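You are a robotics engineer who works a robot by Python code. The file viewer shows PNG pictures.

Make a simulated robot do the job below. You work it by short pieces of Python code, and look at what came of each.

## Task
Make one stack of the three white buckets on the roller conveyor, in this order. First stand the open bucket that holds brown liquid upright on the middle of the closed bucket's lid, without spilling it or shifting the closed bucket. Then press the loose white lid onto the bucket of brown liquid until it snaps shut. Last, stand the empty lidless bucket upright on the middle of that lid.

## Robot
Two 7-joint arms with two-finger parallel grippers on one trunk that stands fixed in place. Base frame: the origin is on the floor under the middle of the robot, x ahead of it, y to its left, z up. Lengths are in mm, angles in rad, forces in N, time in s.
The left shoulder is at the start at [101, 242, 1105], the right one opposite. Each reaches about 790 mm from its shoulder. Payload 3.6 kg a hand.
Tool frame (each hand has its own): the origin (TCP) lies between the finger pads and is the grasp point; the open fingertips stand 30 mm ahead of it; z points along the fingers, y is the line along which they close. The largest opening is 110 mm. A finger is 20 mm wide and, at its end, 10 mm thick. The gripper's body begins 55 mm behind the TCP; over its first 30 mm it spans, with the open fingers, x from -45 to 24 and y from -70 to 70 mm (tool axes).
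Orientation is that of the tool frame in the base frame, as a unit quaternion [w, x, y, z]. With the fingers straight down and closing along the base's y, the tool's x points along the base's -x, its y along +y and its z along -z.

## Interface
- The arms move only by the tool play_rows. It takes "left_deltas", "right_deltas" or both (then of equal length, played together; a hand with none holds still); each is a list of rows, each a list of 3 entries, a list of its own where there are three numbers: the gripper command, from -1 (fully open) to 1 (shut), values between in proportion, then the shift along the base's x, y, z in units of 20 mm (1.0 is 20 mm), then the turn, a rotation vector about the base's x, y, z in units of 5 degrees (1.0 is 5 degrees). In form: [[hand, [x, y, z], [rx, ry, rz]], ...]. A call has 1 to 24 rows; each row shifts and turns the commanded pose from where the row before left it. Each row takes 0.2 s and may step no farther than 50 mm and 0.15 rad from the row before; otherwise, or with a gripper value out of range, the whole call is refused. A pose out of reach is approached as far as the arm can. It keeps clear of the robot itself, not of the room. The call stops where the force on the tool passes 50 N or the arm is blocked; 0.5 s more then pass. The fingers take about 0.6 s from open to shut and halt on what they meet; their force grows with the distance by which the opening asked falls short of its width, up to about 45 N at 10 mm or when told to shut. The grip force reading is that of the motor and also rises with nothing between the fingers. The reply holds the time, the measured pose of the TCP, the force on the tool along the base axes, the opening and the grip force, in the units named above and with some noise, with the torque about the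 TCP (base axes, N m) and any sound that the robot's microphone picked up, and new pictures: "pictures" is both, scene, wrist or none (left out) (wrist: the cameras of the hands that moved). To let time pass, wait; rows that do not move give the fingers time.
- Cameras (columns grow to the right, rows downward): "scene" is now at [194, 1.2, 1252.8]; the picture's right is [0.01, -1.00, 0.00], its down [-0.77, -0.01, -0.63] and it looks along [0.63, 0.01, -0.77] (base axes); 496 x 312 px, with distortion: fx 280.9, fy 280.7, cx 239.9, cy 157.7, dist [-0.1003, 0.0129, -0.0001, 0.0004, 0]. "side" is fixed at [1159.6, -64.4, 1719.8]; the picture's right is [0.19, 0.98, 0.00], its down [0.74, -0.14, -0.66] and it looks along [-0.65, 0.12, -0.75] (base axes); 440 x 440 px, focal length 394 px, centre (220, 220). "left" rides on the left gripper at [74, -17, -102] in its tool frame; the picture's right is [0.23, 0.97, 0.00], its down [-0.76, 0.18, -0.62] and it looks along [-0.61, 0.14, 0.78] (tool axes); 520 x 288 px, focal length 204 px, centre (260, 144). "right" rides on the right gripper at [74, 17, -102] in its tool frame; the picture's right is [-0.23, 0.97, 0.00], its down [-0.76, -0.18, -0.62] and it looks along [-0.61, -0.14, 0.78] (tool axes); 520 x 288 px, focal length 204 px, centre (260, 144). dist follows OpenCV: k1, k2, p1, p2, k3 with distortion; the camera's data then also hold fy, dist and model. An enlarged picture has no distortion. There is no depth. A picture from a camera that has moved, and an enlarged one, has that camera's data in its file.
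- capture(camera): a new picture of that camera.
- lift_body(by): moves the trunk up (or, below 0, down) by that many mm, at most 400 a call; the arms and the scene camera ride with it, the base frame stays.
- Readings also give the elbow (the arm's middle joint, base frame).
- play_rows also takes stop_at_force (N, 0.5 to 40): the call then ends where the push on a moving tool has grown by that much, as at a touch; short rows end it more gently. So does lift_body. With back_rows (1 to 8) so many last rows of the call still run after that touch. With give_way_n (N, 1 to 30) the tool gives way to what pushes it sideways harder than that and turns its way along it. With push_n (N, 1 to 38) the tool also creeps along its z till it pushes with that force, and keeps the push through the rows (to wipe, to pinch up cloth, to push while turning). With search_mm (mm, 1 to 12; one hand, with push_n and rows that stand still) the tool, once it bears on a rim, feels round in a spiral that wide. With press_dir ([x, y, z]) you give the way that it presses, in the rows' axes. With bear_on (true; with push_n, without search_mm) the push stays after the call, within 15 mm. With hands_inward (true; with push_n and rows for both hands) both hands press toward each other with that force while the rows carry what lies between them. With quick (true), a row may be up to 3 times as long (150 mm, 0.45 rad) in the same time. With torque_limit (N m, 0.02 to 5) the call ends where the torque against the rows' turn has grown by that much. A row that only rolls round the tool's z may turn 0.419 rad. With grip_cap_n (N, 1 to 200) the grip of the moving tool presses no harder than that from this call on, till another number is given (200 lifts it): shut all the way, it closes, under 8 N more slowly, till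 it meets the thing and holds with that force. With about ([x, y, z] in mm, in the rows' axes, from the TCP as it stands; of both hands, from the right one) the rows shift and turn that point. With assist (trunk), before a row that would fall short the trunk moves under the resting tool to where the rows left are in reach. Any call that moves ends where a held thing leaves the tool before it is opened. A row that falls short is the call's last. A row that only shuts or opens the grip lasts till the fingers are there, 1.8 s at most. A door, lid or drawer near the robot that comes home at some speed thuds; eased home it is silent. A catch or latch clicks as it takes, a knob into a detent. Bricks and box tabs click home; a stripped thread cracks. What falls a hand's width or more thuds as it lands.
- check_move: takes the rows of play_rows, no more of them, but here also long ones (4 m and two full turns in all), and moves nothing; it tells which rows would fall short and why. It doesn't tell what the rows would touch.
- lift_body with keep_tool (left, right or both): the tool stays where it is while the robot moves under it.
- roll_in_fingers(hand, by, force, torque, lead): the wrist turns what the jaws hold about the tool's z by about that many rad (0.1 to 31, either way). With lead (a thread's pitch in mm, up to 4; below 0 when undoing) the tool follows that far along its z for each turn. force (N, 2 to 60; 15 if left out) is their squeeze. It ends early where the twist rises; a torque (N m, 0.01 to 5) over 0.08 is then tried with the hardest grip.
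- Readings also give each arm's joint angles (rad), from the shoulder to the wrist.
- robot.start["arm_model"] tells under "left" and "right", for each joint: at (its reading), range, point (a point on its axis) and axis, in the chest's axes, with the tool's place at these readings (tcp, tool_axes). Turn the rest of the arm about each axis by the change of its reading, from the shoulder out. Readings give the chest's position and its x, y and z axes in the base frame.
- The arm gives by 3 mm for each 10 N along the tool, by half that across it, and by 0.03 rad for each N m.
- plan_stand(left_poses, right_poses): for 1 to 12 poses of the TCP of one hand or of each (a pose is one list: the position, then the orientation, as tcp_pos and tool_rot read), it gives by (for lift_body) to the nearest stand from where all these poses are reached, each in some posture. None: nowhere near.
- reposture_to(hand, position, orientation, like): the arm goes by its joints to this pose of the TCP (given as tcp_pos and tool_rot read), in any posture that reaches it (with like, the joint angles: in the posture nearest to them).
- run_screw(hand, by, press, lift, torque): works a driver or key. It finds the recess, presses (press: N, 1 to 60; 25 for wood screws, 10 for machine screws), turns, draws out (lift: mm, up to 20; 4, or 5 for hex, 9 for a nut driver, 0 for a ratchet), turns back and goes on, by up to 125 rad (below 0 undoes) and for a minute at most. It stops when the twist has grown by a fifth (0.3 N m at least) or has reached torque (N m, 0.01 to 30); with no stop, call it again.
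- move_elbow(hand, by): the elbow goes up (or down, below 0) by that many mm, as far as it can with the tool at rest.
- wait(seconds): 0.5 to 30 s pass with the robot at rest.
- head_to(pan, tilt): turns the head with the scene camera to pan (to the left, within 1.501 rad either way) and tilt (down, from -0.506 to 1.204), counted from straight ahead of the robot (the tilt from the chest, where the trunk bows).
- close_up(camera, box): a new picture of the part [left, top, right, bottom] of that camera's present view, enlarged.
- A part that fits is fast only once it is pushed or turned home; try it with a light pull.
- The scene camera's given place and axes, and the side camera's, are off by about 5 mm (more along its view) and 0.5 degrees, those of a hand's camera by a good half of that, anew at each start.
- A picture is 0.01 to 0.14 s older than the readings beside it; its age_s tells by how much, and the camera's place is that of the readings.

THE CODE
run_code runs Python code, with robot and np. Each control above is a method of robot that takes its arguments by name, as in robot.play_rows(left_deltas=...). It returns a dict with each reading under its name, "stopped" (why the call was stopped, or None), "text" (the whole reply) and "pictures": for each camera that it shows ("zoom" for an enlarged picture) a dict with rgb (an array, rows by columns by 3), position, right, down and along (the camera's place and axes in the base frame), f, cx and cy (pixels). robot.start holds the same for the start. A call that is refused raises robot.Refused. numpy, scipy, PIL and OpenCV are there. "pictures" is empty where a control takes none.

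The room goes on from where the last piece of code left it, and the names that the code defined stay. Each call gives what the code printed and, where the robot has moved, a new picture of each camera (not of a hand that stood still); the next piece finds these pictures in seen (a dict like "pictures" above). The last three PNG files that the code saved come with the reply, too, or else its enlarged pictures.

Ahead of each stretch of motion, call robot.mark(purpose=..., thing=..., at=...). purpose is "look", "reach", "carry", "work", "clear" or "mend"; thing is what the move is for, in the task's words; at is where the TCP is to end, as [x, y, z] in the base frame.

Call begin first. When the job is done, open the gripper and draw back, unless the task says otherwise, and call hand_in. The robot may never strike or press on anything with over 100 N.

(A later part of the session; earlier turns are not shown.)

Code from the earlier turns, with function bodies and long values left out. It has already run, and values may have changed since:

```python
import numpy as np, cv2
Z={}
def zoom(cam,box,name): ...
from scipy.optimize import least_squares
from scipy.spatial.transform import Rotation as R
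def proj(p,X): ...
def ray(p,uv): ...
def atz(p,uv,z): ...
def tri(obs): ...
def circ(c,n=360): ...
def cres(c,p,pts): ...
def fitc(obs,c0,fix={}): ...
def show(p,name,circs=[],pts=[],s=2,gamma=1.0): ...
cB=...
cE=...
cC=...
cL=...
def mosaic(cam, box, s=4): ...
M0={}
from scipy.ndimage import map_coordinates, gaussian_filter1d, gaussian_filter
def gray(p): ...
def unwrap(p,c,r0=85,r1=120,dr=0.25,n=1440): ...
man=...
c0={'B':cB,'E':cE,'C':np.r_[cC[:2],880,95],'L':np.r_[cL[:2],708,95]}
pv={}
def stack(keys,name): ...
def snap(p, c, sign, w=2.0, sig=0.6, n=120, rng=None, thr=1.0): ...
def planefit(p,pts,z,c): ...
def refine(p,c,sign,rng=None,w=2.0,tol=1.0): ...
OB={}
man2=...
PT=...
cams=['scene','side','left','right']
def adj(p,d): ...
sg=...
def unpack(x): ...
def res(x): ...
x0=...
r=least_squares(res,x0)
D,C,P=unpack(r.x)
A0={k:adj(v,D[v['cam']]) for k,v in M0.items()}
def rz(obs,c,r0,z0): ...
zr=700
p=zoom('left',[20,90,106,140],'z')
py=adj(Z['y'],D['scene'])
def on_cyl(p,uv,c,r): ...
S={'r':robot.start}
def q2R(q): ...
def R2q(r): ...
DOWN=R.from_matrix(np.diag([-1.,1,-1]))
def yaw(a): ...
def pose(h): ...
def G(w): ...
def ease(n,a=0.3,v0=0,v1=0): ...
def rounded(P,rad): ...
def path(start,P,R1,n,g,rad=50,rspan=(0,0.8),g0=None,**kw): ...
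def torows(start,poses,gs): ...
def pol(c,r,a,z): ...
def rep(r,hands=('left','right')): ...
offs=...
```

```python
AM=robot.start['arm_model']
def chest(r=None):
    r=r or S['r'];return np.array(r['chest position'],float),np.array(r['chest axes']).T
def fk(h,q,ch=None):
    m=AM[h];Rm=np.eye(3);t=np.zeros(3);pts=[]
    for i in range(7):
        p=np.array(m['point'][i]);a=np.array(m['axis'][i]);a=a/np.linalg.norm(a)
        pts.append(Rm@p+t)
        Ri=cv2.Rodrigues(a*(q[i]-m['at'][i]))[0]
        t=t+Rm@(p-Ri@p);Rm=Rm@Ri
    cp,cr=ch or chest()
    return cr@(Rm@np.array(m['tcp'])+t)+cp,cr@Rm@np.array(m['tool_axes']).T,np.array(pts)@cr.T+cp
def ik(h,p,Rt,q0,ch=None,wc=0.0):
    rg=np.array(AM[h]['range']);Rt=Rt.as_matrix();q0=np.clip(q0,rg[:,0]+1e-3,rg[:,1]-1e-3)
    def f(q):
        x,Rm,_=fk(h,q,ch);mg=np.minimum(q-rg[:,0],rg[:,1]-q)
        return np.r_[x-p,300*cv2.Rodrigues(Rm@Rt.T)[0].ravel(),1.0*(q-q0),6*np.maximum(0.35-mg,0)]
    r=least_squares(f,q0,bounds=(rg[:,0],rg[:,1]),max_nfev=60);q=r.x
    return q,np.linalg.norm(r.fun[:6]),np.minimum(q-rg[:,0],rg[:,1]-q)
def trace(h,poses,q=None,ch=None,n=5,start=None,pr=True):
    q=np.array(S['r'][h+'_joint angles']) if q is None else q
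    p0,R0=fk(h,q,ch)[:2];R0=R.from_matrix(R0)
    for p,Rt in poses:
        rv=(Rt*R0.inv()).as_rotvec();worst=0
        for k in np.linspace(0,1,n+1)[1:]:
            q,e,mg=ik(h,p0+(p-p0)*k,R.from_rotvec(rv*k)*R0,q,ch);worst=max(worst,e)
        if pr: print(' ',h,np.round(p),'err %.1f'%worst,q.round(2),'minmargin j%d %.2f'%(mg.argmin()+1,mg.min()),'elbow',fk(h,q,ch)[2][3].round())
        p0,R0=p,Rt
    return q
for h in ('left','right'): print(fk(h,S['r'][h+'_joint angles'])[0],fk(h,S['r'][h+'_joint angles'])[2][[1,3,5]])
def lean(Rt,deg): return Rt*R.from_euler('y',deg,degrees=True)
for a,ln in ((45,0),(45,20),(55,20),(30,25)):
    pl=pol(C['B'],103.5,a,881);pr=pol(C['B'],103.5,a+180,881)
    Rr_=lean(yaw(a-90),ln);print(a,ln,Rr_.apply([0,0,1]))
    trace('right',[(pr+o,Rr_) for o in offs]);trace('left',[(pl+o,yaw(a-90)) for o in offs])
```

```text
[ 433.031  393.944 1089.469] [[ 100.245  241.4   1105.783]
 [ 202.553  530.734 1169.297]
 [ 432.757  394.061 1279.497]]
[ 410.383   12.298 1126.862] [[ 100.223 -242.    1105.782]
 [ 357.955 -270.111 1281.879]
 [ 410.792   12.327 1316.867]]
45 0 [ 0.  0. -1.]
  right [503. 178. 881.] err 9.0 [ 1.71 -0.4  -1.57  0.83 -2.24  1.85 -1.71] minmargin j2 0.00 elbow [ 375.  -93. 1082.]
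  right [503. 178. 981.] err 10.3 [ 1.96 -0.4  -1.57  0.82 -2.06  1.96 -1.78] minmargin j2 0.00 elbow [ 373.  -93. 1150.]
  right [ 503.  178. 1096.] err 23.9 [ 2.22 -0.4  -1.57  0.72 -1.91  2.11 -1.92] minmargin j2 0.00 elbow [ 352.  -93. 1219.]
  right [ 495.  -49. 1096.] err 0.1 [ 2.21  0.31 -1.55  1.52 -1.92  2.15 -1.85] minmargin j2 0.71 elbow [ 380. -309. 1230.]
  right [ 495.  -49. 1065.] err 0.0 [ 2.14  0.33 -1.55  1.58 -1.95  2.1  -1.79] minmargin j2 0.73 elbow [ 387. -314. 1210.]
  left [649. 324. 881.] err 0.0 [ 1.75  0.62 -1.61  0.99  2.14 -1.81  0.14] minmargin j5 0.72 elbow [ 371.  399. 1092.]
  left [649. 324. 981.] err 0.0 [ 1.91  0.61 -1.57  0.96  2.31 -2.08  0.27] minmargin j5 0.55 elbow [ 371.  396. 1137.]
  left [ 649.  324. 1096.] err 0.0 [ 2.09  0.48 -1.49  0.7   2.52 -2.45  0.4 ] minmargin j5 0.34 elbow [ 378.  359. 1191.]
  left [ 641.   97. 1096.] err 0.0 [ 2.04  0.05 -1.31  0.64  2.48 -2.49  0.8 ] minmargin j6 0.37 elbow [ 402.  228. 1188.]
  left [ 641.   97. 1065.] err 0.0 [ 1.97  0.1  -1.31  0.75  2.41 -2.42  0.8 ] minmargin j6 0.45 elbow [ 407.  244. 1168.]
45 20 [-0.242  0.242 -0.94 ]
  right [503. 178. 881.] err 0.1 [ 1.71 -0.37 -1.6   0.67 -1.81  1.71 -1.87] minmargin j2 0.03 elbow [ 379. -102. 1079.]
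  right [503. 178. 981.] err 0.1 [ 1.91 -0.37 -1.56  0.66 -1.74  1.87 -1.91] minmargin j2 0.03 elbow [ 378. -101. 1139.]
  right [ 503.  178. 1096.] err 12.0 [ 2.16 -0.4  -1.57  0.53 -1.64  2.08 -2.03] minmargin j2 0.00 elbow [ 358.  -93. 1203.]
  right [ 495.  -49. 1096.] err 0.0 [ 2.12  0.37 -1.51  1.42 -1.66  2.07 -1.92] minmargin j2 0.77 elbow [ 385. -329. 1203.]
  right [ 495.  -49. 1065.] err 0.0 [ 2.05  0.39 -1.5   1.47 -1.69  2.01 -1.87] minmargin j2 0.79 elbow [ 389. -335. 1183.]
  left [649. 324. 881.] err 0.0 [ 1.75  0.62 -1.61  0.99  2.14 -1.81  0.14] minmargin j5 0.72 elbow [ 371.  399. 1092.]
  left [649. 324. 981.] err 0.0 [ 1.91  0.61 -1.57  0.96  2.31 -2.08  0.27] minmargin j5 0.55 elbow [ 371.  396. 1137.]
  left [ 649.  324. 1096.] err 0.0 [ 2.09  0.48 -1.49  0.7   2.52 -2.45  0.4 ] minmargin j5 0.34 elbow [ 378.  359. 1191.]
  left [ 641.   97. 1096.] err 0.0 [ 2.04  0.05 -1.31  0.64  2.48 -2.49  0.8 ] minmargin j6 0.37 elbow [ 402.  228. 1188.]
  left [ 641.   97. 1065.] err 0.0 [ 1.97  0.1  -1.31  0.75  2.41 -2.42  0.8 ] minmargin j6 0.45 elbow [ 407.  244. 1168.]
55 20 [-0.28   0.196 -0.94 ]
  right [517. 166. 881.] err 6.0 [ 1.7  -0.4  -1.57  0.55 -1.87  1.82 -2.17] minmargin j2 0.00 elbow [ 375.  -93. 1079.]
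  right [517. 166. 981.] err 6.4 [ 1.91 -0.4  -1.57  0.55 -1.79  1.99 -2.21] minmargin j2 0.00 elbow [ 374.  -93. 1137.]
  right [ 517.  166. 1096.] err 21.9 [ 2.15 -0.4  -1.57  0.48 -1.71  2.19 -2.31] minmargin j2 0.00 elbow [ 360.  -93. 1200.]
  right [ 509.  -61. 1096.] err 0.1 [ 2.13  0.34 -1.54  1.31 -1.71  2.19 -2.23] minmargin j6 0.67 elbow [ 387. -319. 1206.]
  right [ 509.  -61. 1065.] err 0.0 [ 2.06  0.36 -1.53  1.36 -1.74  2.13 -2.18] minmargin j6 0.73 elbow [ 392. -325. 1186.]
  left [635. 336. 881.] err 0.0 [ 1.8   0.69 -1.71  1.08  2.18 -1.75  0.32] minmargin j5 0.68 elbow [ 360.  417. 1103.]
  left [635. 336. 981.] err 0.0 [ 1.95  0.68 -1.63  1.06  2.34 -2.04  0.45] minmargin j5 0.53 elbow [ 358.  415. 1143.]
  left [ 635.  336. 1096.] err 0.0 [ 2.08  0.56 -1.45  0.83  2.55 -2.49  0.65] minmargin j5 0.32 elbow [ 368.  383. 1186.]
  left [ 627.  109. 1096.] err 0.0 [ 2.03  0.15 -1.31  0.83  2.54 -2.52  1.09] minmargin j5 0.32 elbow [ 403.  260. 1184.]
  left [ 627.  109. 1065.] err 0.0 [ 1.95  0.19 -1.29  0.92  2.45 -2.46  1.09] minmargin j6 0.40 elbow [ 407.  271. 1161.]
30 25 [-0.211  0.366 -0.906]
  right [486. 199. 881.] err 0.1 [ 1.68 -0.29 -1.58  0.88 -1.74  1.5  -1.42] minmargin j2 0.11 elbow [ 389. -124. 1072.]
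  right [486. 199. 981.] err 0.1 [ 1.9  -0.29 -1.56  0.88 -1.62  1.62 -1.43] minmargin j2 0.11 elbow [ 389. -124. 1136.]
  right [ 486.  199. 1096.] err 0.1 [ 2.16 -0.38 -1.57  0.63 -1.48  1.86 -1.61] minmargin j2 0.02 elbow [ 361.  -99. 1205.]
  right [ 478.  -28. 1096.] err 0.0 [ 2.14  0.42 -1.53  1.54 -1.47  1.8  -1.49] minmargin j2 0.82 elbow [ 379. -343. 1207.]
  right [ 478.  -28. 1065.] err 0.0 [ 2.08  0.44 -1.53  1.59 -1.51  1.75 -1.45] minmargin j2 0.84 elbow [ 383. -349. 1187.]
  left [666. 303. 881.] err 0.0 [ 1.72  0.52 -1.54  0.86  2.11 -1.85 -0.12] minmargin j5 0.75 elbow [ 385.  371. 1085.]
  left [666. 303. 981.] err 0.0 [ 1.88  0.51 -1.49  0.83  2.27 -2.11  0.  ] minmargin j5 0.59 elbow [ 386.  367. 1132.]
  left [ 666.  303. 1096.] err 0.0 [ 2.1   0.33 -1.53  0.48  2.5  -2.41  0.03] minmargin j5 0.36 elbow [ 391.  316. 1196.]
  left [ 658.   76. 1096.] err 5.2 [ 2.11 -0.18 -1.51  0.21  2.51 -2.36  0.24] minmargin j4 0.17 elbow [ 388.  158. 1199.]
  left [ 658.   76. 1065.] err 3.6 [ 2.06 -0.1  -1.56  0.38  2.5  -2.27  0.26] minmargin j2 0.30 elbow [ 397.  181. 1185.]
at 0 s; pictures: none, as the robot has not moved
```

```python
def tiltx(Rt,deg): return Rt*R.from_euler('x',deg,degrees=True)
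gB=pol(C['B'],104.5,80,872);RB=tiltx(yaw(-10),4)
gE=pol(C['E'],104.5,-135,872);RE=tiltx(yaw(-45),-4)
print(RB.apply([0,0,1]),RE.apply([0,0,1]))
trace('left',[(gB+[0,0,100],RB)]+[(gB+o,RB) for o in offs]);trace('right',[(gE+[0,0,130],RE),(gE,RE)])
L=path(pose('left'),[gB-RB.apply([0,0,130]),gB],RB,14,G(40),rad=65,g0=-1,rspan=(0,0.7))
Rr=path(pose('right'),[gE-RE.apply([0,0,140])],RE,14,G(40),g0=-1,rspan=(0,1))
ck=robot.check_move(left_deltas=L,right_deltas=Rr);print(ck['text'])
if 'short' not in ck['text']:
    robot.mark(purpose='reach',thing='bucket of brown liquid',at=gB.tolist())
    rep(robot.play_rows(left_deltas=L,right_deltas=Rr))
print(gB)
```

```text
[-0.012 -0.069 -0.998] [ 0.049  0.049 -0.998]
  left [594. 354. 972.] err 0.0 [ 2.11  0.84 -1.9   1.29  2.44 -1.84  0.81] minmargin j5 0.42 elbow [ 321.  456. 1166.]
  left [594. 354. 872.] err 0.0 [ 1.85  0.86 -1.81  1.3   2.22 -1.64  0.73] minmargin j5 0.64 elbow [ 326.  458. 1111.]
  left [594. 354. 972.] err 0.0 [ 1.99  0.86 -1.71  1.29  2.39 -1.95  0.89] minmargin j5 0.47 elbow [ 322.  459. 1145.]
  left [ 594.  354. 1087.] err 0.0 [ 2.1   0.77 -1.51  1.12  2.65 -2.43  1.15] minmargin j5 0.21 elbow [ 333.  438. 1179.]
  left [ 586.  127. 1087.] err 0.0 [ 2.03  0.37 -1.38  1.21  2.62 -2.36  1.6 ] minmargin j5 0.24 elbow [ 392.  329. 1180.]
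  left [ 586.  127. 1056.] err 0.0 [ 1.93  0.39 -1.32  1.27  2.53 -2.34  1.61] minmargin j5 0.33 elbow [ 396.  335. 1153.]
  right [ 484. -342. 1002.] err 0.0 [ 2.18  1.17 -1.77  1.89 -2.01  1.96 -2.28] minmargin j4 0.62 elbow [ 240. -518. 1156.]
  right [ 484. -342.  872.] err 0.0 [ 1.83  1.19 -1.75  1.92 -2.09  1.62 -2.1 ] minmargin j4 0.59 elbow [ 244. -521. 1105.]
every row is in reach
t: 3.8
left_tcp_pos: [595.3, 354.2, 871.3]
left_tool_rot: [-0.002, 0.091, 0.995, -0.036]
left_ft_force: [0.0, -0.6, 0.4]
left_wrist_torque: [0.03, -0.01, 0.0]
left_opening: 38.9
left_finger_force: 0.0
left_joint angles: [1.662, 0.869, -1.491, 1.3, 2.131, -1.817, 0.815]
left_elbow: [324.2, 460.9, 1076.9]
right_tcp_pos: [477.9, -347.9, 1012.0]
right_tool_rot: [0.012, 0.383, 0.923, 0.033]
right_ft_force: [-0.3, 1.1, -0.1]
right_wrist_torque: [0.03, 0.01, 0.02]
right_opening: 40.7
right_finger_force: 0.0
right_joint angles: [2.309, 1.185, -1.88, 1.901, -1.969, 1.951, -2.293]
right_elbow: [231.6, -519.7, 1168.9]
left joints allow a turn about the tool's z of: [4.014, -2.269]
right joints allow a turn about the tool's z of: [5.411, -0.698]
trunk travel left (down, up): [-223.0, 541.0]
chest position: [81.6, -0.3, 1109.7]
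chest axes: [[0.974, 0.0, -0.2265], [0.0, 1.0, 0.0], [0.2265, 0.0, 0.974]]
head pan, tilt: [0.012, 0.883]
[594.24  354.137 872.   ]
at 4 s; pictures: scene, right, left, side
```

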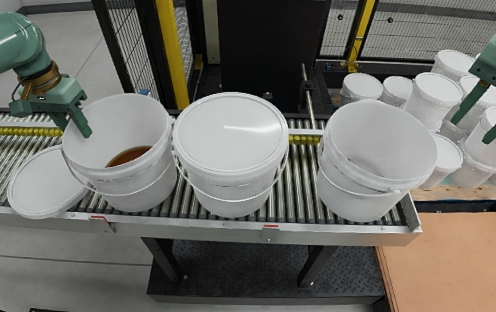

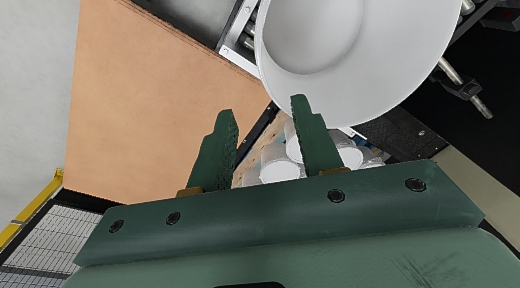

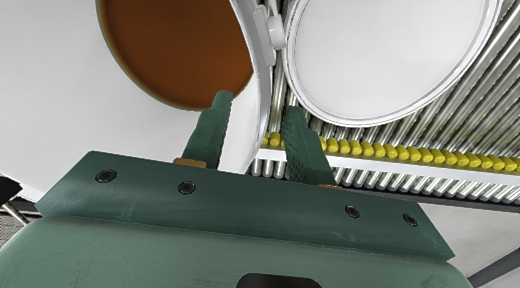

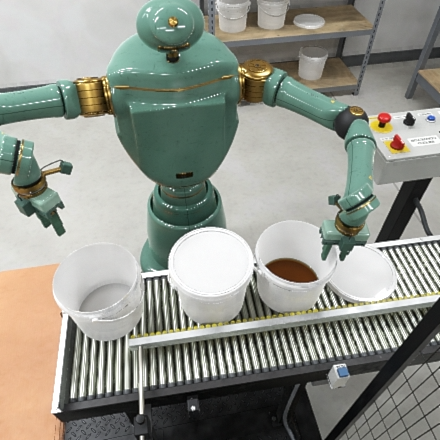

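```python
M1={'left':mosaic('left',[80,0,520,190],3),'right':mosaic('right',[200,0,500,150],3)}
A1={k:adj(v,D[v['cam']]) for k,v in M1.items()}
pl,Rl=pose('left')
tips=[pl+Rl.apply([sx*10,sy*19.5,30]) for sx in (-1,1) for sy in (-1,1)]
show(A1['left'],'a',[C['B'],C['L'],np.r_[C['L'][:2],713.5,95.1]],tips,s=1,gamma=1.5);show(A1['right'],'b',[C['E']],s=1)
```

```text
at 4 s; pictures: a.png, b.png
```

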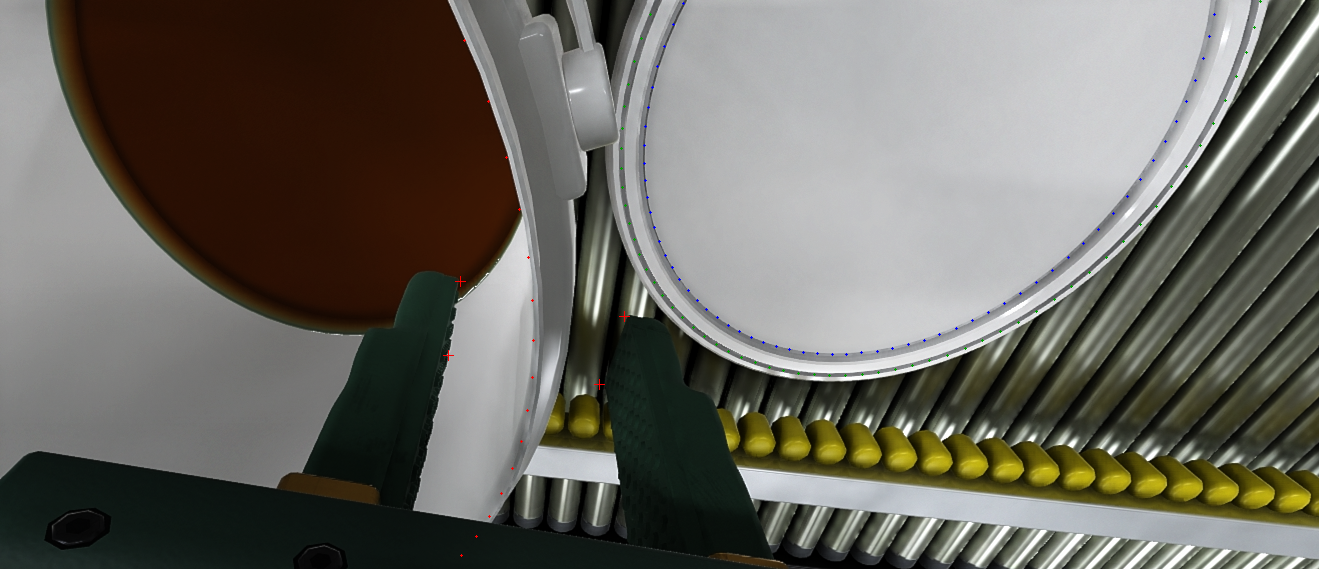

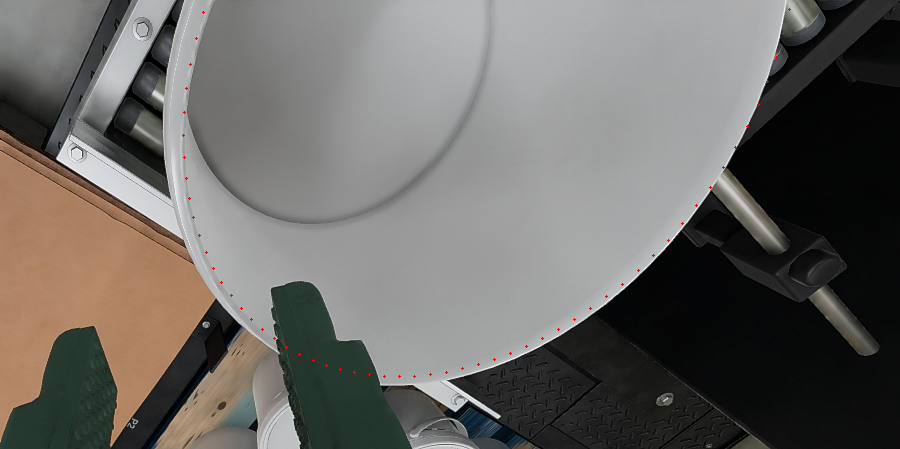

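```python
Z3=[0,0,0]
def still(gs): return [[float(g),Z3,Z3] for g in gs]
robot.mark(purpose='reach',thing='bucket of brown liquid',at=gB.tolist())
r=rep(robot.play_rows(left_deltas=still([G(24),G(14),G(6),1,1,1])))
```

```text
t: 6.0
left_tcp_pos: [595.3, 354.3, 871.0]
left_tool_rot: [-0.002, 0.089, 0.995, -0.034]
left_ft_force: [-0.4, -1.2, -0.2]
left_mean force: [-0.27, -0.59, 0.16]
left_wrist_torque: [0.5, -0.08, 0.04]
left_opening: 8.9
left_finger_force: 44.9
left_joint angles: [1.663, 0.869, -1.492, 1.304, 2.126, -1.819, 0.824]
left_elbow: [325.6, 460.7, 1075.5]
right_tcp_pos: [478.3, -347.9, 1011.8]
right_tool_rot: [0.012, 0.383, 0.923, 0.033]
right_ft_force: [-0.2, -0.2, -0.4]
right_mean force: [0.08, 0.29, 0.2]
right_wrist_torque: [0.0, -0.02, 0.0]
right_opening: 40.7
right_finger_force: 0.0
right_joint angles: [2.309, 1.185, -1.88, 1.901, -1.969, 1.951, -2.293]
right_elbow: [231.6, -519.7, 1168.9]
left joints allow a turn about the tool's z of: [4.014, -2.269]
trunk travel left (down, up): [-223.0, 541.0]
chest position: [82.7, -0.1, 1109.0]
chest axes: [[0.9739, 0.0, -0.2269], [0.0, 1.0, 0.0], [0.2269, 0.0, 0.9739]]
head pan, tilt: [0.012, 0.883]
at 6 s; pictures: scene, left, side
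```

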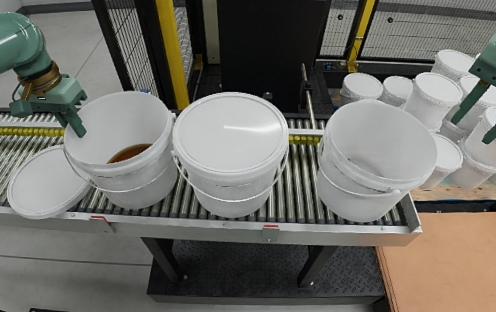

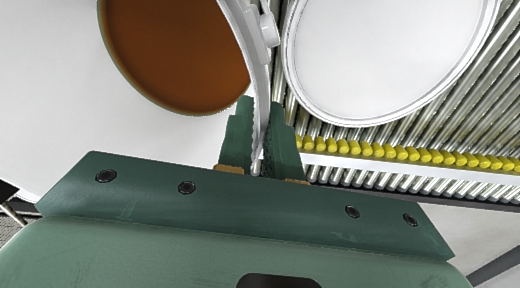

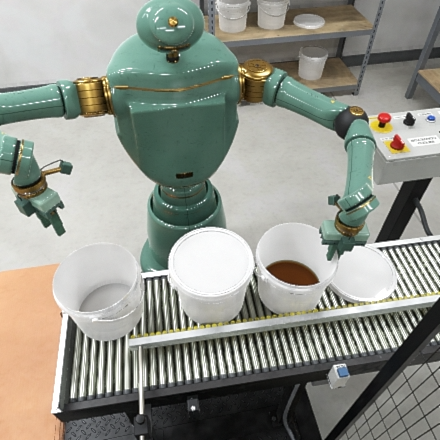

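```python
def frame(x):  # x = cx,cy,cz,rx,ry (deg)
    return np.array(x[:3]),R.from_rotvec(np.radians([x[3],x[4],0]))
def local(p,x):
    c,Rm=frame(x);Ri=Rm.inv();gray(p);q=dict(p)
    q.update(position=Ri.apply(p['position']-c),right=Ri.apply(p['right']),down=Ri.apply(p['down']),along=Ri.apply(p['along']));return q
def fit5(obs,x0):
    # obs: (pic, pts, radius, local z)
    def f(x):
        return np.concatenate([np.hypot(*atz(local(p,x),pts,z)[:,:2].T)-r for p,pts,r,z in obs if len(pts)])
    r=least_squares(f,x0,loss='cauchy',f_scale=0.5);return r.x,r.fun
def track(pics,x0,rad,sign,ws=(8,5,3,2,1.2),z=0):
    x=np.array(x0,float)
    for w in ws:
        obs=[(p,snap(local(p,x),[0,0,z,rad],sign,w=w),rad,z) for p in pics]
        x,e=fit5(obs,x)
    print('pose',x.round(2),'n',[len(o[1]) for o in obs],'med',np.median(np.abs(e)).round(2),'inl',(np.abs(e)<0.5).sum());return x
def look(cam,box,s=4):
    m=mosaic(cam,box,s);a=adj(m,D[cam]);a['raw']=m;return a
BK=[[0,0,0,103.1],[0,0,-183,90.6]]
ps=look('scene',[50,70,200,225]);pd=look('side',[240,210,350,320])
x=track([ps,pd],[576,251,889,-3,0.6],103.1,1)
show(local(ps,x),'a',BK,s=1);show(local(pd,x),'b',BK,s=2)
```

```text
pose [584.29 251.15 883.2   -0.08  -0.  ] n [114, 104] med 0.13 inl 203
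at 6 s; pictures: a.png, b.png
```

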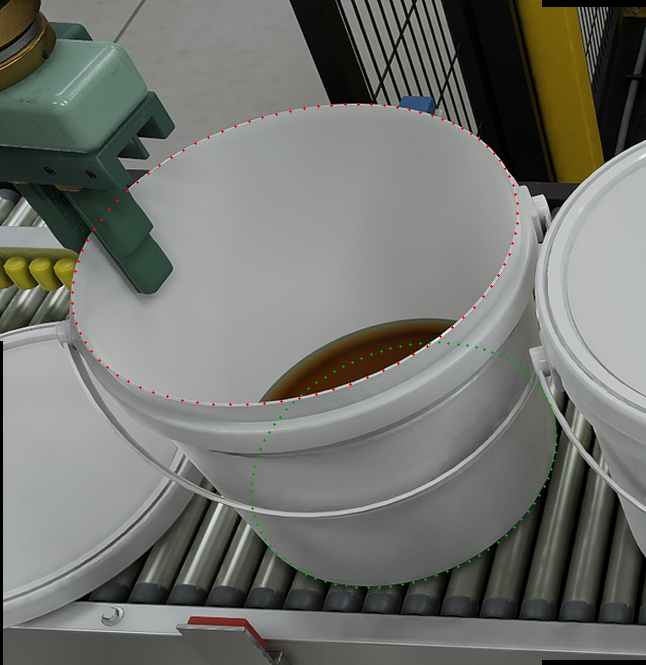

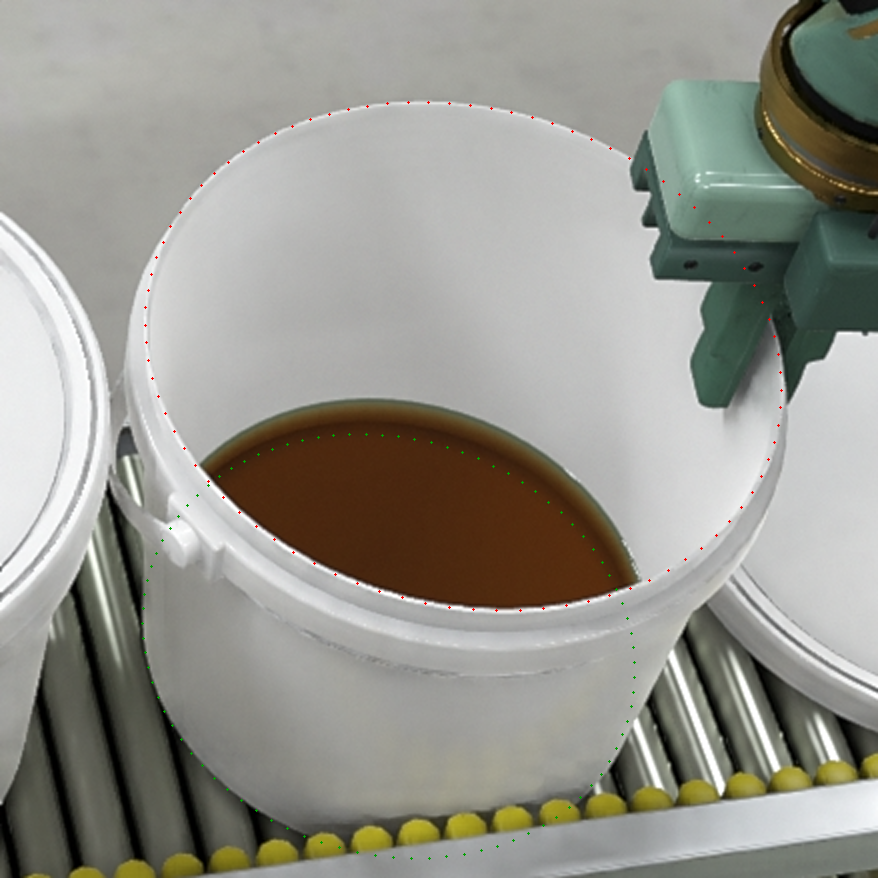

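```python
p0,R0=pose('left')
goalB=p0+np.r_[np.array(C['C'][:2])-x[:2],185]
robot.mark(purpose='carry',thing='bucket of brown liquid',at=goalB.tolist())
r=rep(robot.play_rows(left_deltas=path((p0,R0),[p0+[0,0,10],p0+[-6,5,50]],None,6,1,rad=10,a=0.5)))
p1,R1=pose('left')
ps=look('scene',[30,50,200,215]);pd=look('side',[240,205,350,315])
x=track([ps,pd],np.r_[x[:3]+p1-p0,0,0],103.1,1)
show(local(ps,x),'a',BK,s=1);show(local(pd,x),'b',BK,s=2)
```

```text
t: 8.1
left_tcp_pos: [589.2, 360.7, 921.0]
left_tool_rot: [-0.004, 0.09, 0.995, -0.032]
left_ft_force: [0.9, -0.2, -7.8]
left_wrist_torque: [0.9, -0.06, 0.0]
left_opening: 8.9
left_finger_force: 45.2
left_joint angles: [1.765, 0.899, -1.492, 1.339, 2.238, -1.953, 0.897]
left_elbow: [318.6, 471.2, 1101.0]
right_tcp_pos: [479.4, -348.1, 1012.1]
right_tool_rot: [0.012, 0.383, 0.923, 0.033]
right_ft_force: [-0.1, -0.4, 0.1]
right_wrist_torque: [0.02, 0.01, 0.03]
right_opening: 40.7
right_finger_force: 0.1
right_joint angles: [2.309, 1.183, -1.88, 1.901, -1.969, 1.951, -2.293]
right_elbow: [231.6, -519.7, 1168.9]
left joints allow a turn about the tool's z of: [4.363, -2.269]
trunk travel left (down, up): [-223.0, 541.0]
chest position: [83.0, 0.3, 1109.0]
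chest axes: [[0.9739, -0.0001, -0.2272], [0.0, 1.0, -0.0004], [0.2272, 0.0004, 0.9739]]
head pan, tilt: [0.012, 0.883]
pose [578.3  257.35 932.78   0.25   0.09] n [112, 105] med 0.11 inl 197
at 8 s; pictures: scene, left, side, a.png, b.png
```

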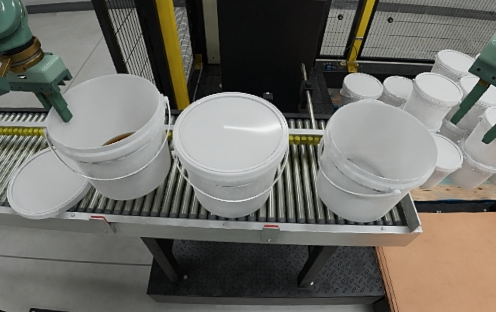

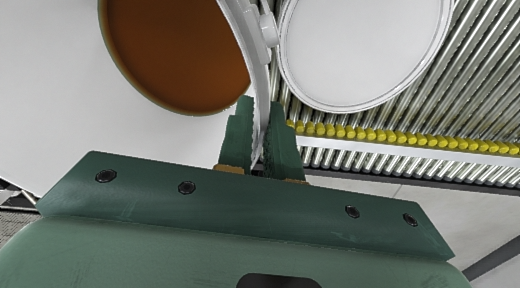

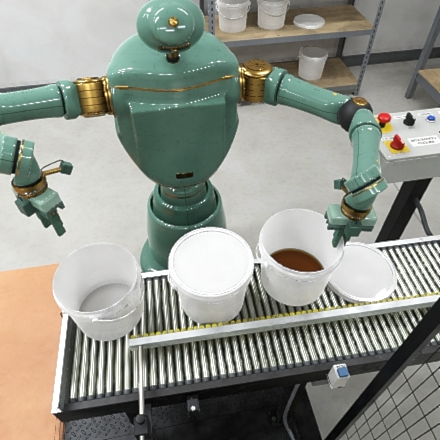

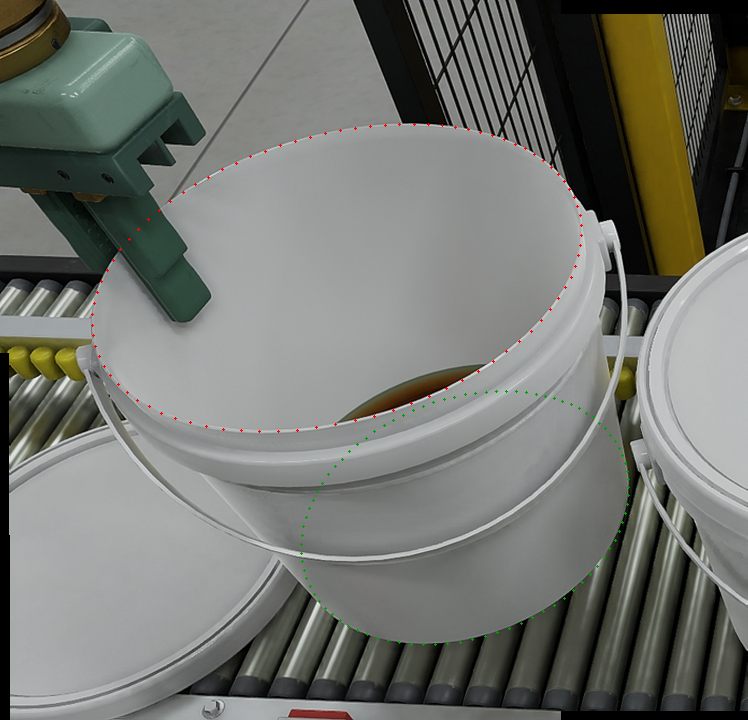

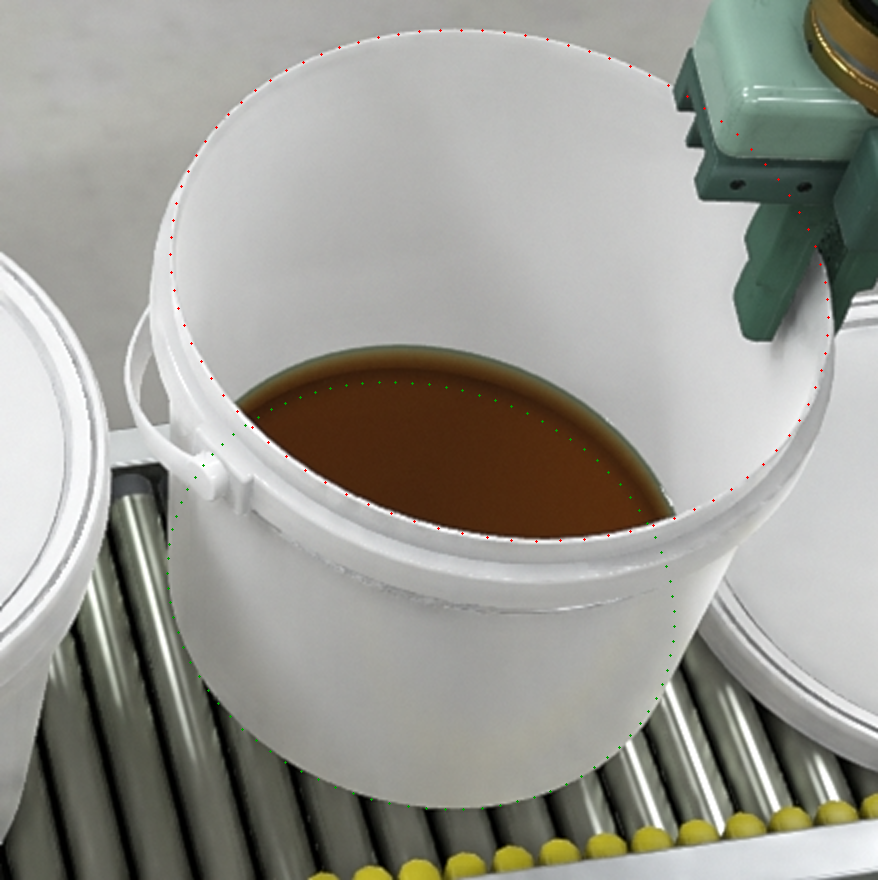

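```python
def base_of(x): c,Rm=frame(x);return c+Rm.apply([0,0,-183])
p1,R1=pose('left');b=base_of(x);off=p1-b
W=[np.r_[b[:2],930]+off,np.r_[C['C'][:2],930]+off,np.r_[C['C'][:2],900]+off]
L=path((p1,R1),W,None,22,1,rad=[60,25],a=0.25)
ck=robot.check_move(left_deltas=L);print(ck['text'])
if 'short' not in ck['text']:
    r=rep(robot.play_rows(left_deltas=L))
    p2,R2=pose('left')
    ps=look('scene',[130,0,330,225]);pd=look('side',[150,175,280,330])
    x=track([ps,pd],np.r_[x[:3]+p2-p1,0,0],103.1,1);print('base',base_of(x),'pred',b+p2-p1)
    show(local(ps,x),'a',BK,s=1);show(local(pd,x),'b',BK,s=2)
```

```text
every row is in reach
t: 13.0
left_tcp_pos: [579.3, 125.7, 1070.4]
left_tool_rot: [-0.003, 0.089, 0.995, -0.035]
left_ft_force: [0.1, 0.0, -8.3]
left_wrist_torque: [0.91, -0.06, 0.0]
left_opening: 8.9
left_finger_force: 45.6
left_joint angles: [2.145, 0.417, -1.625, 1.293, 2.618, -2.091, 1.433]
left_elbow: [380.1, 340.9, 1204.5]
right_tcp_pos: [479.4, -348.6, 1011.9]
right_tool_rot: [0.012, 0.383, 0.923, 0.033]
right_ft_force: [-0.2, 0.0, 0.5]
right_wrist_torque: [0.0, 0.01, 0.01]
right_opening: 40.7
right_finger_force: 0.1
right_joint angles: [2.309, 1.183, -1.88, 1.901, -1.969, 1.951, -2.293]
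right_elbow: [231.6, -519.7, 1168.9]
left joints allow a turn about the tool's z of: [5.061, -1.92]
trunk travel left (down, up): [-223.0, 541.0]
chest position: [83.0, -0.2, 1109.0]
chest axes: [[0.9739, 0.0, -0.2271], [0.0, 1.0, 0.0001], [0.2271, -0.0001, 0.9739]]
head pan, tilt: [0.012, 0.883]
pose [ 567.51   24.53 1082.02    0.07    0.03] n [111, 103] med 0.1 inl 198
base [567.403  24.741 899.023] pred [568.124  23.141 899.182]
at 13 s; pictures: scene, left, side, a.png, b.png
```

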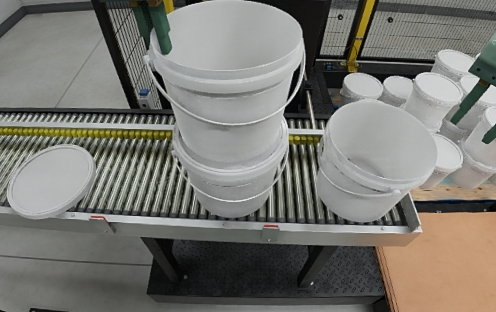

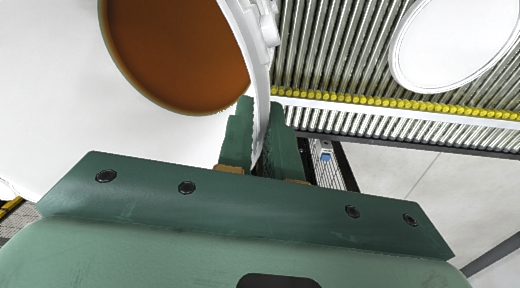

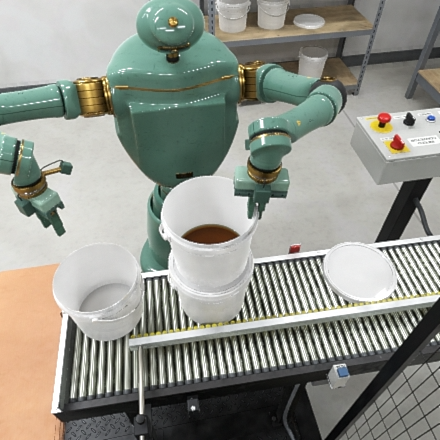

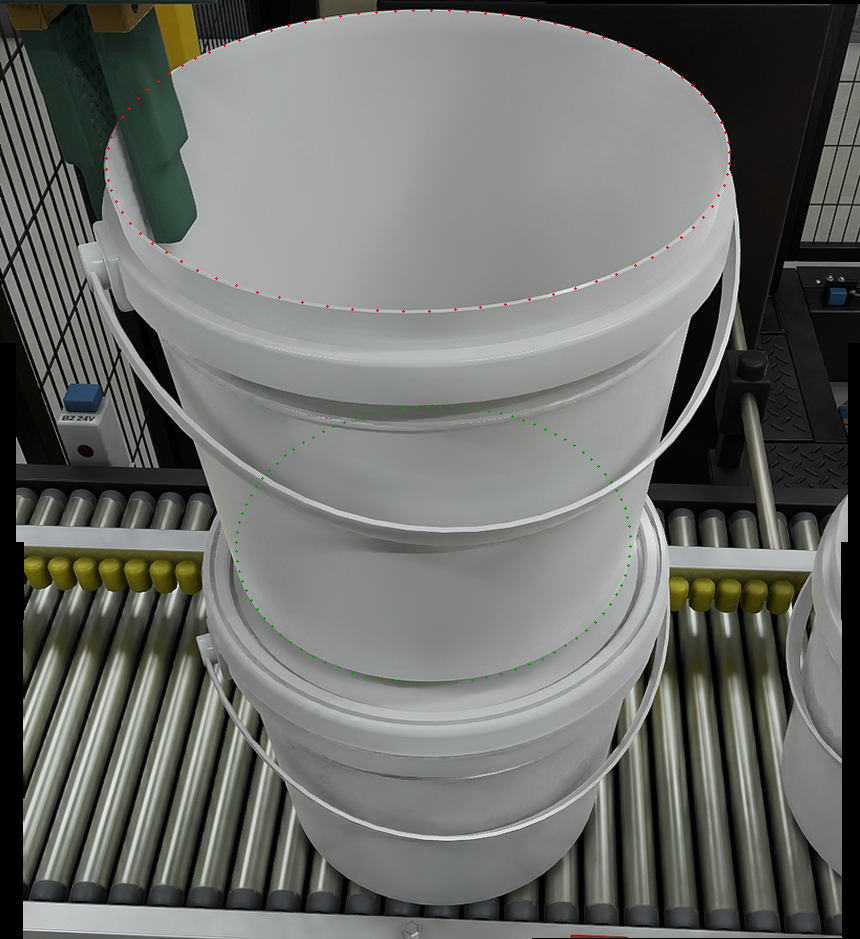

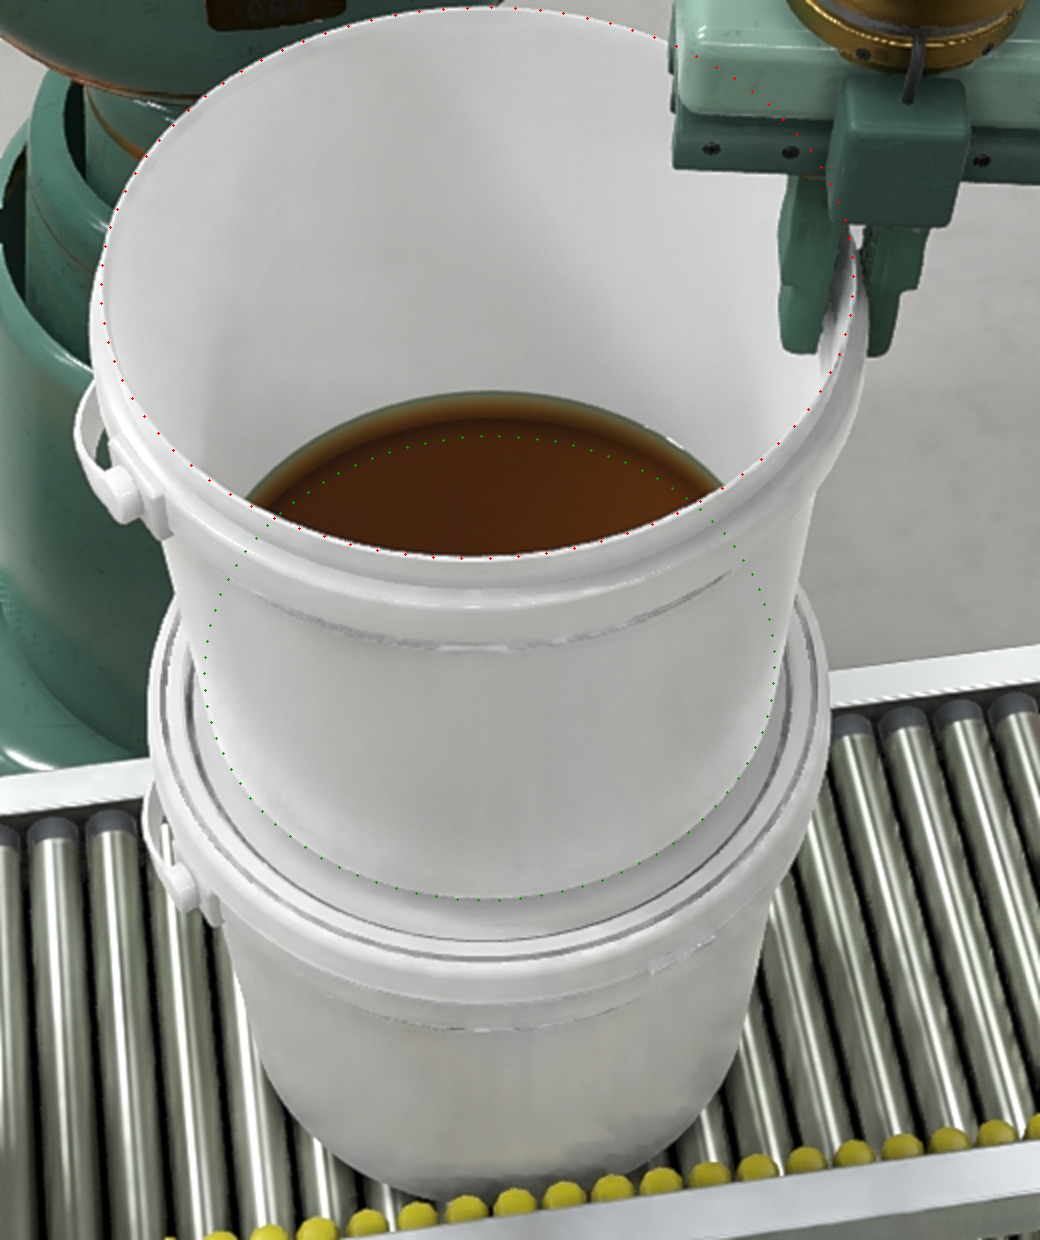

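```python
L=[[1,[0.02,0,-4/20],Z3],[1,[0,0,-4/20],Z3],[1,[0,0,-3/20],Z3]]+[[1,[0,0,-1.2/20],Z3]]*6
r=rep(robot.play_rows(left_deltas=L,stop_at_force=6))
p3,R3=pose('left')
ps=look('scene',[130,0,330,225]);pd=look('side',[150,175,280,330])
x=track([ps,pd],np.r_[x[:3]+p3-p2,0,0],103.1,1);print('base',base_of(x))
show(local(ps,x),'a',BK,s=1);show(local(pd,x),'b',BK,s=2)
```

```text
t: 15.7
left_tcp_pos: [578.7, 126.5, 1056.0]
left_tool_rot: [-0.002, 0.088, 0.995, -0.037]
left_ft_force: [0.7, -0.6, -4.9]
left_wrist_torque: [0.73, -0.13, -0.01]
left_opening: 8.9
left_finger_force: 44.8
left_joint angles: [2.114, 0.435, -1.62, 1.325, 2.574, -2.054, 1.422]
left_elbow: [381.7, 347.6, 1195.6]
right_tcp_pos: [479.2, -348.6, 1011.9]
right_tool_rot: [0.012, 0.383, 0.923, 0.033]
right_ft_force: [1.1, 0.3, 0.2]
right_wrist_torque: [-0.01, -0.01, 0.02]
right_opening: 40.7
right_finger_force: 0.0
right_joint angles: [2.309, 1.183, -1.88, 1.901, -1.969, 1.951, -2.293]
right_elbow: [231.6, -519.7, 1168.9]
left joints allow a turn about the tool's z of: [5.061, -1.92]
trunk travel left (down, up): [-222.0, 541.0]
chest position: [82.8, -0.3, 1109.0]
chest axes: [[0.9739, 0.0, -0.227], [0.0001, 1.0, 0.0001], [0.227, -0.0001, 0.9739]]
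head pan, tilt: [0.012, 0.883]
stopped in row 9 (left hand): the force on the tool changed by as much as was asked; the commanded pose now lies on the row's line, as far along as the tool got
pose [ 567.78   25.37 1067.3    -0.23   -0.02] n [110, 101] med 0.07 inl 200
base [567.843  24.634 884.301]
at 16 s; pictures: scene, left, side, a.png, b.png
```

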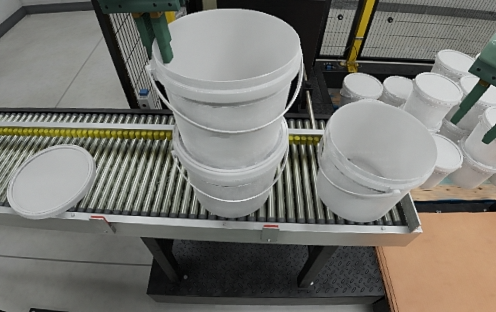

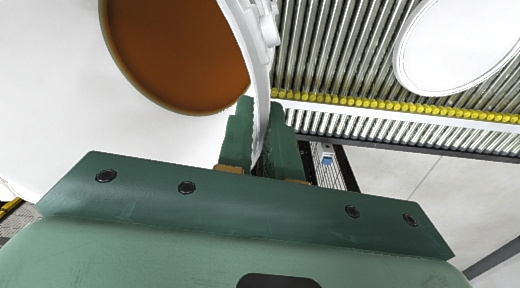

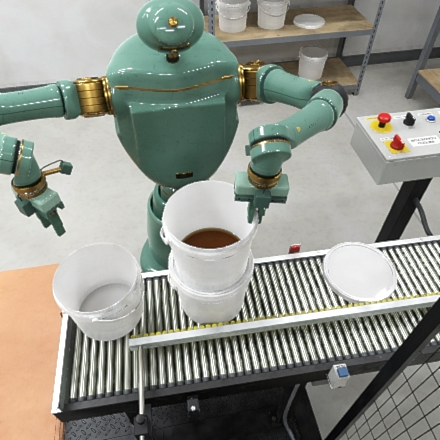

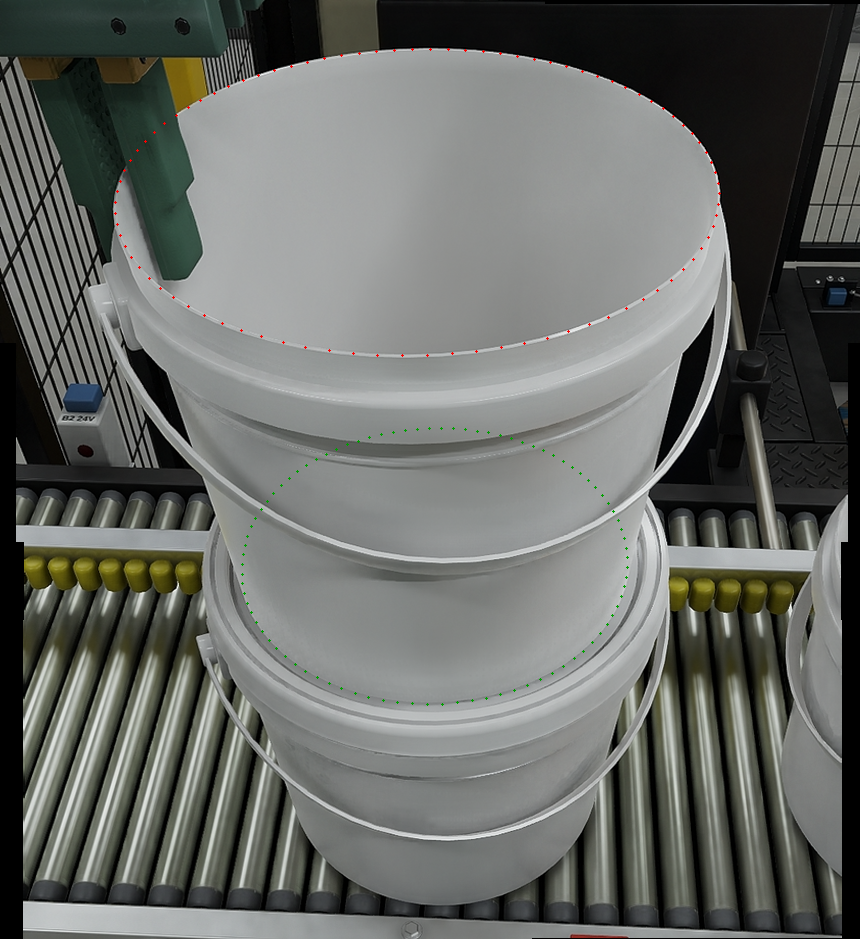

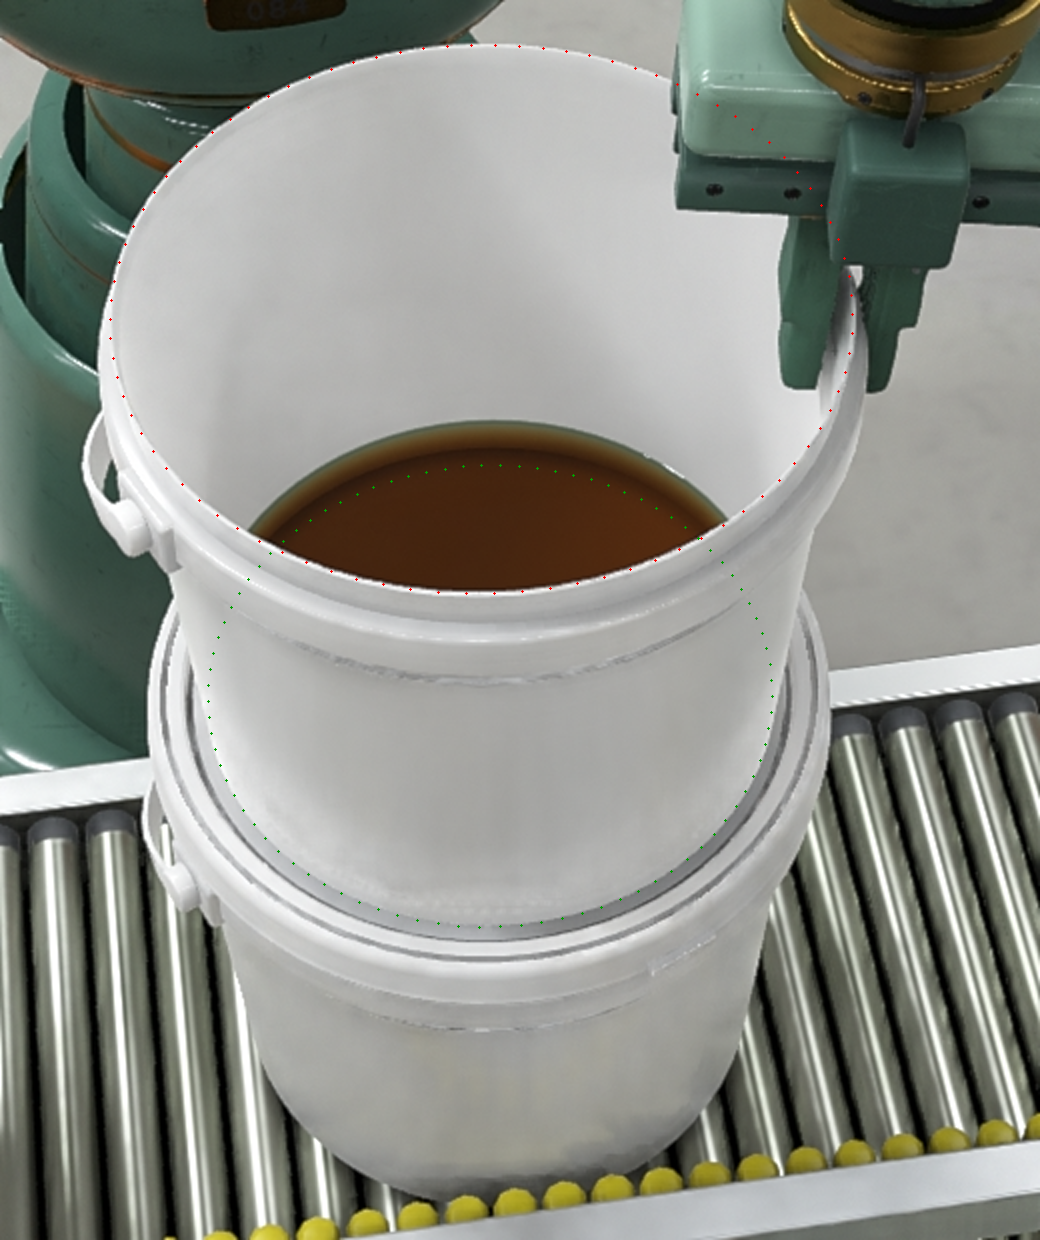

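```python
gL=pol(C['L'],102.3,225,743.5);RL=yaw(-45)
dL=pol(C['C'],102.3,225,1110)
trace('left',[(np.array([579,131,1135.]),RB),(gL+[0,0,100],RL),(gL,RL),(gL+[-10,-60,400],RL),(dL+[0,0,40],RL),(dL,RL),(np.r_[C['C'][:2],1100],RL)])
p3,R3=pose('left')
up=p3-R3.apply([0,0,75])
Lall=path((p3,R3),[up,[545,270,1090],gL+[0,0,110],gL+[0,0,14]],RL,20,G(32),rad=[25,80,60],rspan=(0.15,0.8),a=0.25)
ck=robot.check_move(left_deltas=Lall);print(ck['text'],max(np.linalg.norm(l[1])*20 for l in Lall))
if 'short' not in ck['text']:
    robot.mark(purpose='clear',thing='bucket of brown liquid',at=p3.tolist())
    r=robot.play_rows(left_deltas=[[1,[0,0,-0.03],Z3]]+still([G(14),G(24),G(32)]));print(r['left_opening'],r['left_ft_force'],r['stopped'])
    S['r']=r
    if r['left_opening']>25:
        robot.mark(purpose='reach',thing='loose white lid',at=gL.tolist())
        Lall=path(pose('left'),[up,[545,270,1090],gL+[0,0,110],gL+[0,0,14]],RL,20,G(32),rad=[25,80,60],rspan=(0.15,0.8),a=0.25)
        r=rep(robot.play_rows(left_deltas=Lall))
print(gL)
```

```text
left [ 579.  131. 1135.] err 0.1 [ 2.16  0.36 -1.43  1.14  2.78 -2.44  1.63] minmargin j5 0.09 elbow [ 383.  324. 1214.]
  left [496. 407. 844.] err 0.0 [ 1.4   1.2  -1.3   1.73  1.98 -1.81  0.29] minmargin j4 0.78 elbow [ 232.  522. 1059.]
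  left [496. 407. 744.] err 0.0 [ 1.19  1.12 -1.31  1.6   1.75 -1.54  0.15] minmargin j4 0.92 elbow [ 239.  509. 1019.]
  left [ 486.  347. 1144.] err 2.9 [ 2.77  0.92 -2.2   1.61  2.86 -2.16  0.53] minmargin j5 0.00 elbow [ 234.  475. 1267.]
  left [ 496.  -48. 1150.] err 5.3 [ 2.22 -0.05 -1.38  1.1   2.83 -2.44  1.4 ] minmargin j5 0.03 elbow [ 382.  197. 1238.]
  left [ 496.  -48. 1110.] err 0.1 [ 2.11 -0.02 -1.35  1.21  2.71 -2.39  1.42] minmargin j5 0.16 elbow [ 396.  207. 1208.]
  left [ 568.   24. 1100.] err 0.0 [ 2.04  0.08 -1.32  1.06  2.64 -2.49  1.22] minmargin j5 0.23 elbow [ 404.  239. 1188.]
every row is in reach 35.12940191577678
31.9 [-0.9, -0.1, 0.1] None
t: 21.3
left_tcp_pos: [497.0, 407.2, 758.3]
left_tool_rot: [-0.001, 0.382, 0.924, 0.002]
left_ft_force: [-0.5, 0.7, 0.4]
left_wrist_torque: [0.03, -0.01, 0.01]
left_opening: 31.9
left_finger_force: 0.1
left_joint angles: [1.328, 1.138, -1.447, 1.621, 1.796, -1.522, 0.168]
left_elbow: [243.1, 512.3, 1040.4]
right_tcp_pos: [476.5, -348.0, 1011.6]
right_tool_rot: [0.012, 0.383, 0.923, 0.034]
right_ft_force: [0.3, -0.5, 0.3]
right_wrist_torque: [0.01, 0.0, -0.03]
right_opening: 40.7
right_finger_force: 0.1
right_joint angles: [2.307, 1.183, -1.88, 1.901, -1.969, 1.951, -2.293]
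right_elbow: [232.5, -519.0, 1163.7]
left joints allow a turn about the tool's z of: [3.142, -2.793]
trunk travel left (down, up): [-222.0, 541.0]
chest position: [82.3, -0.1, 1109.1]
chest axes: [[0.974, 0.0, -0.2265], [0.0, 1.0, 0.0], [0.2265, 0.0, 0.974]]
head pan, tilt: [0.012, 0.883]
[496.218 406.615 743.5  ]
at 21 s; pictures: scene, left, side
```

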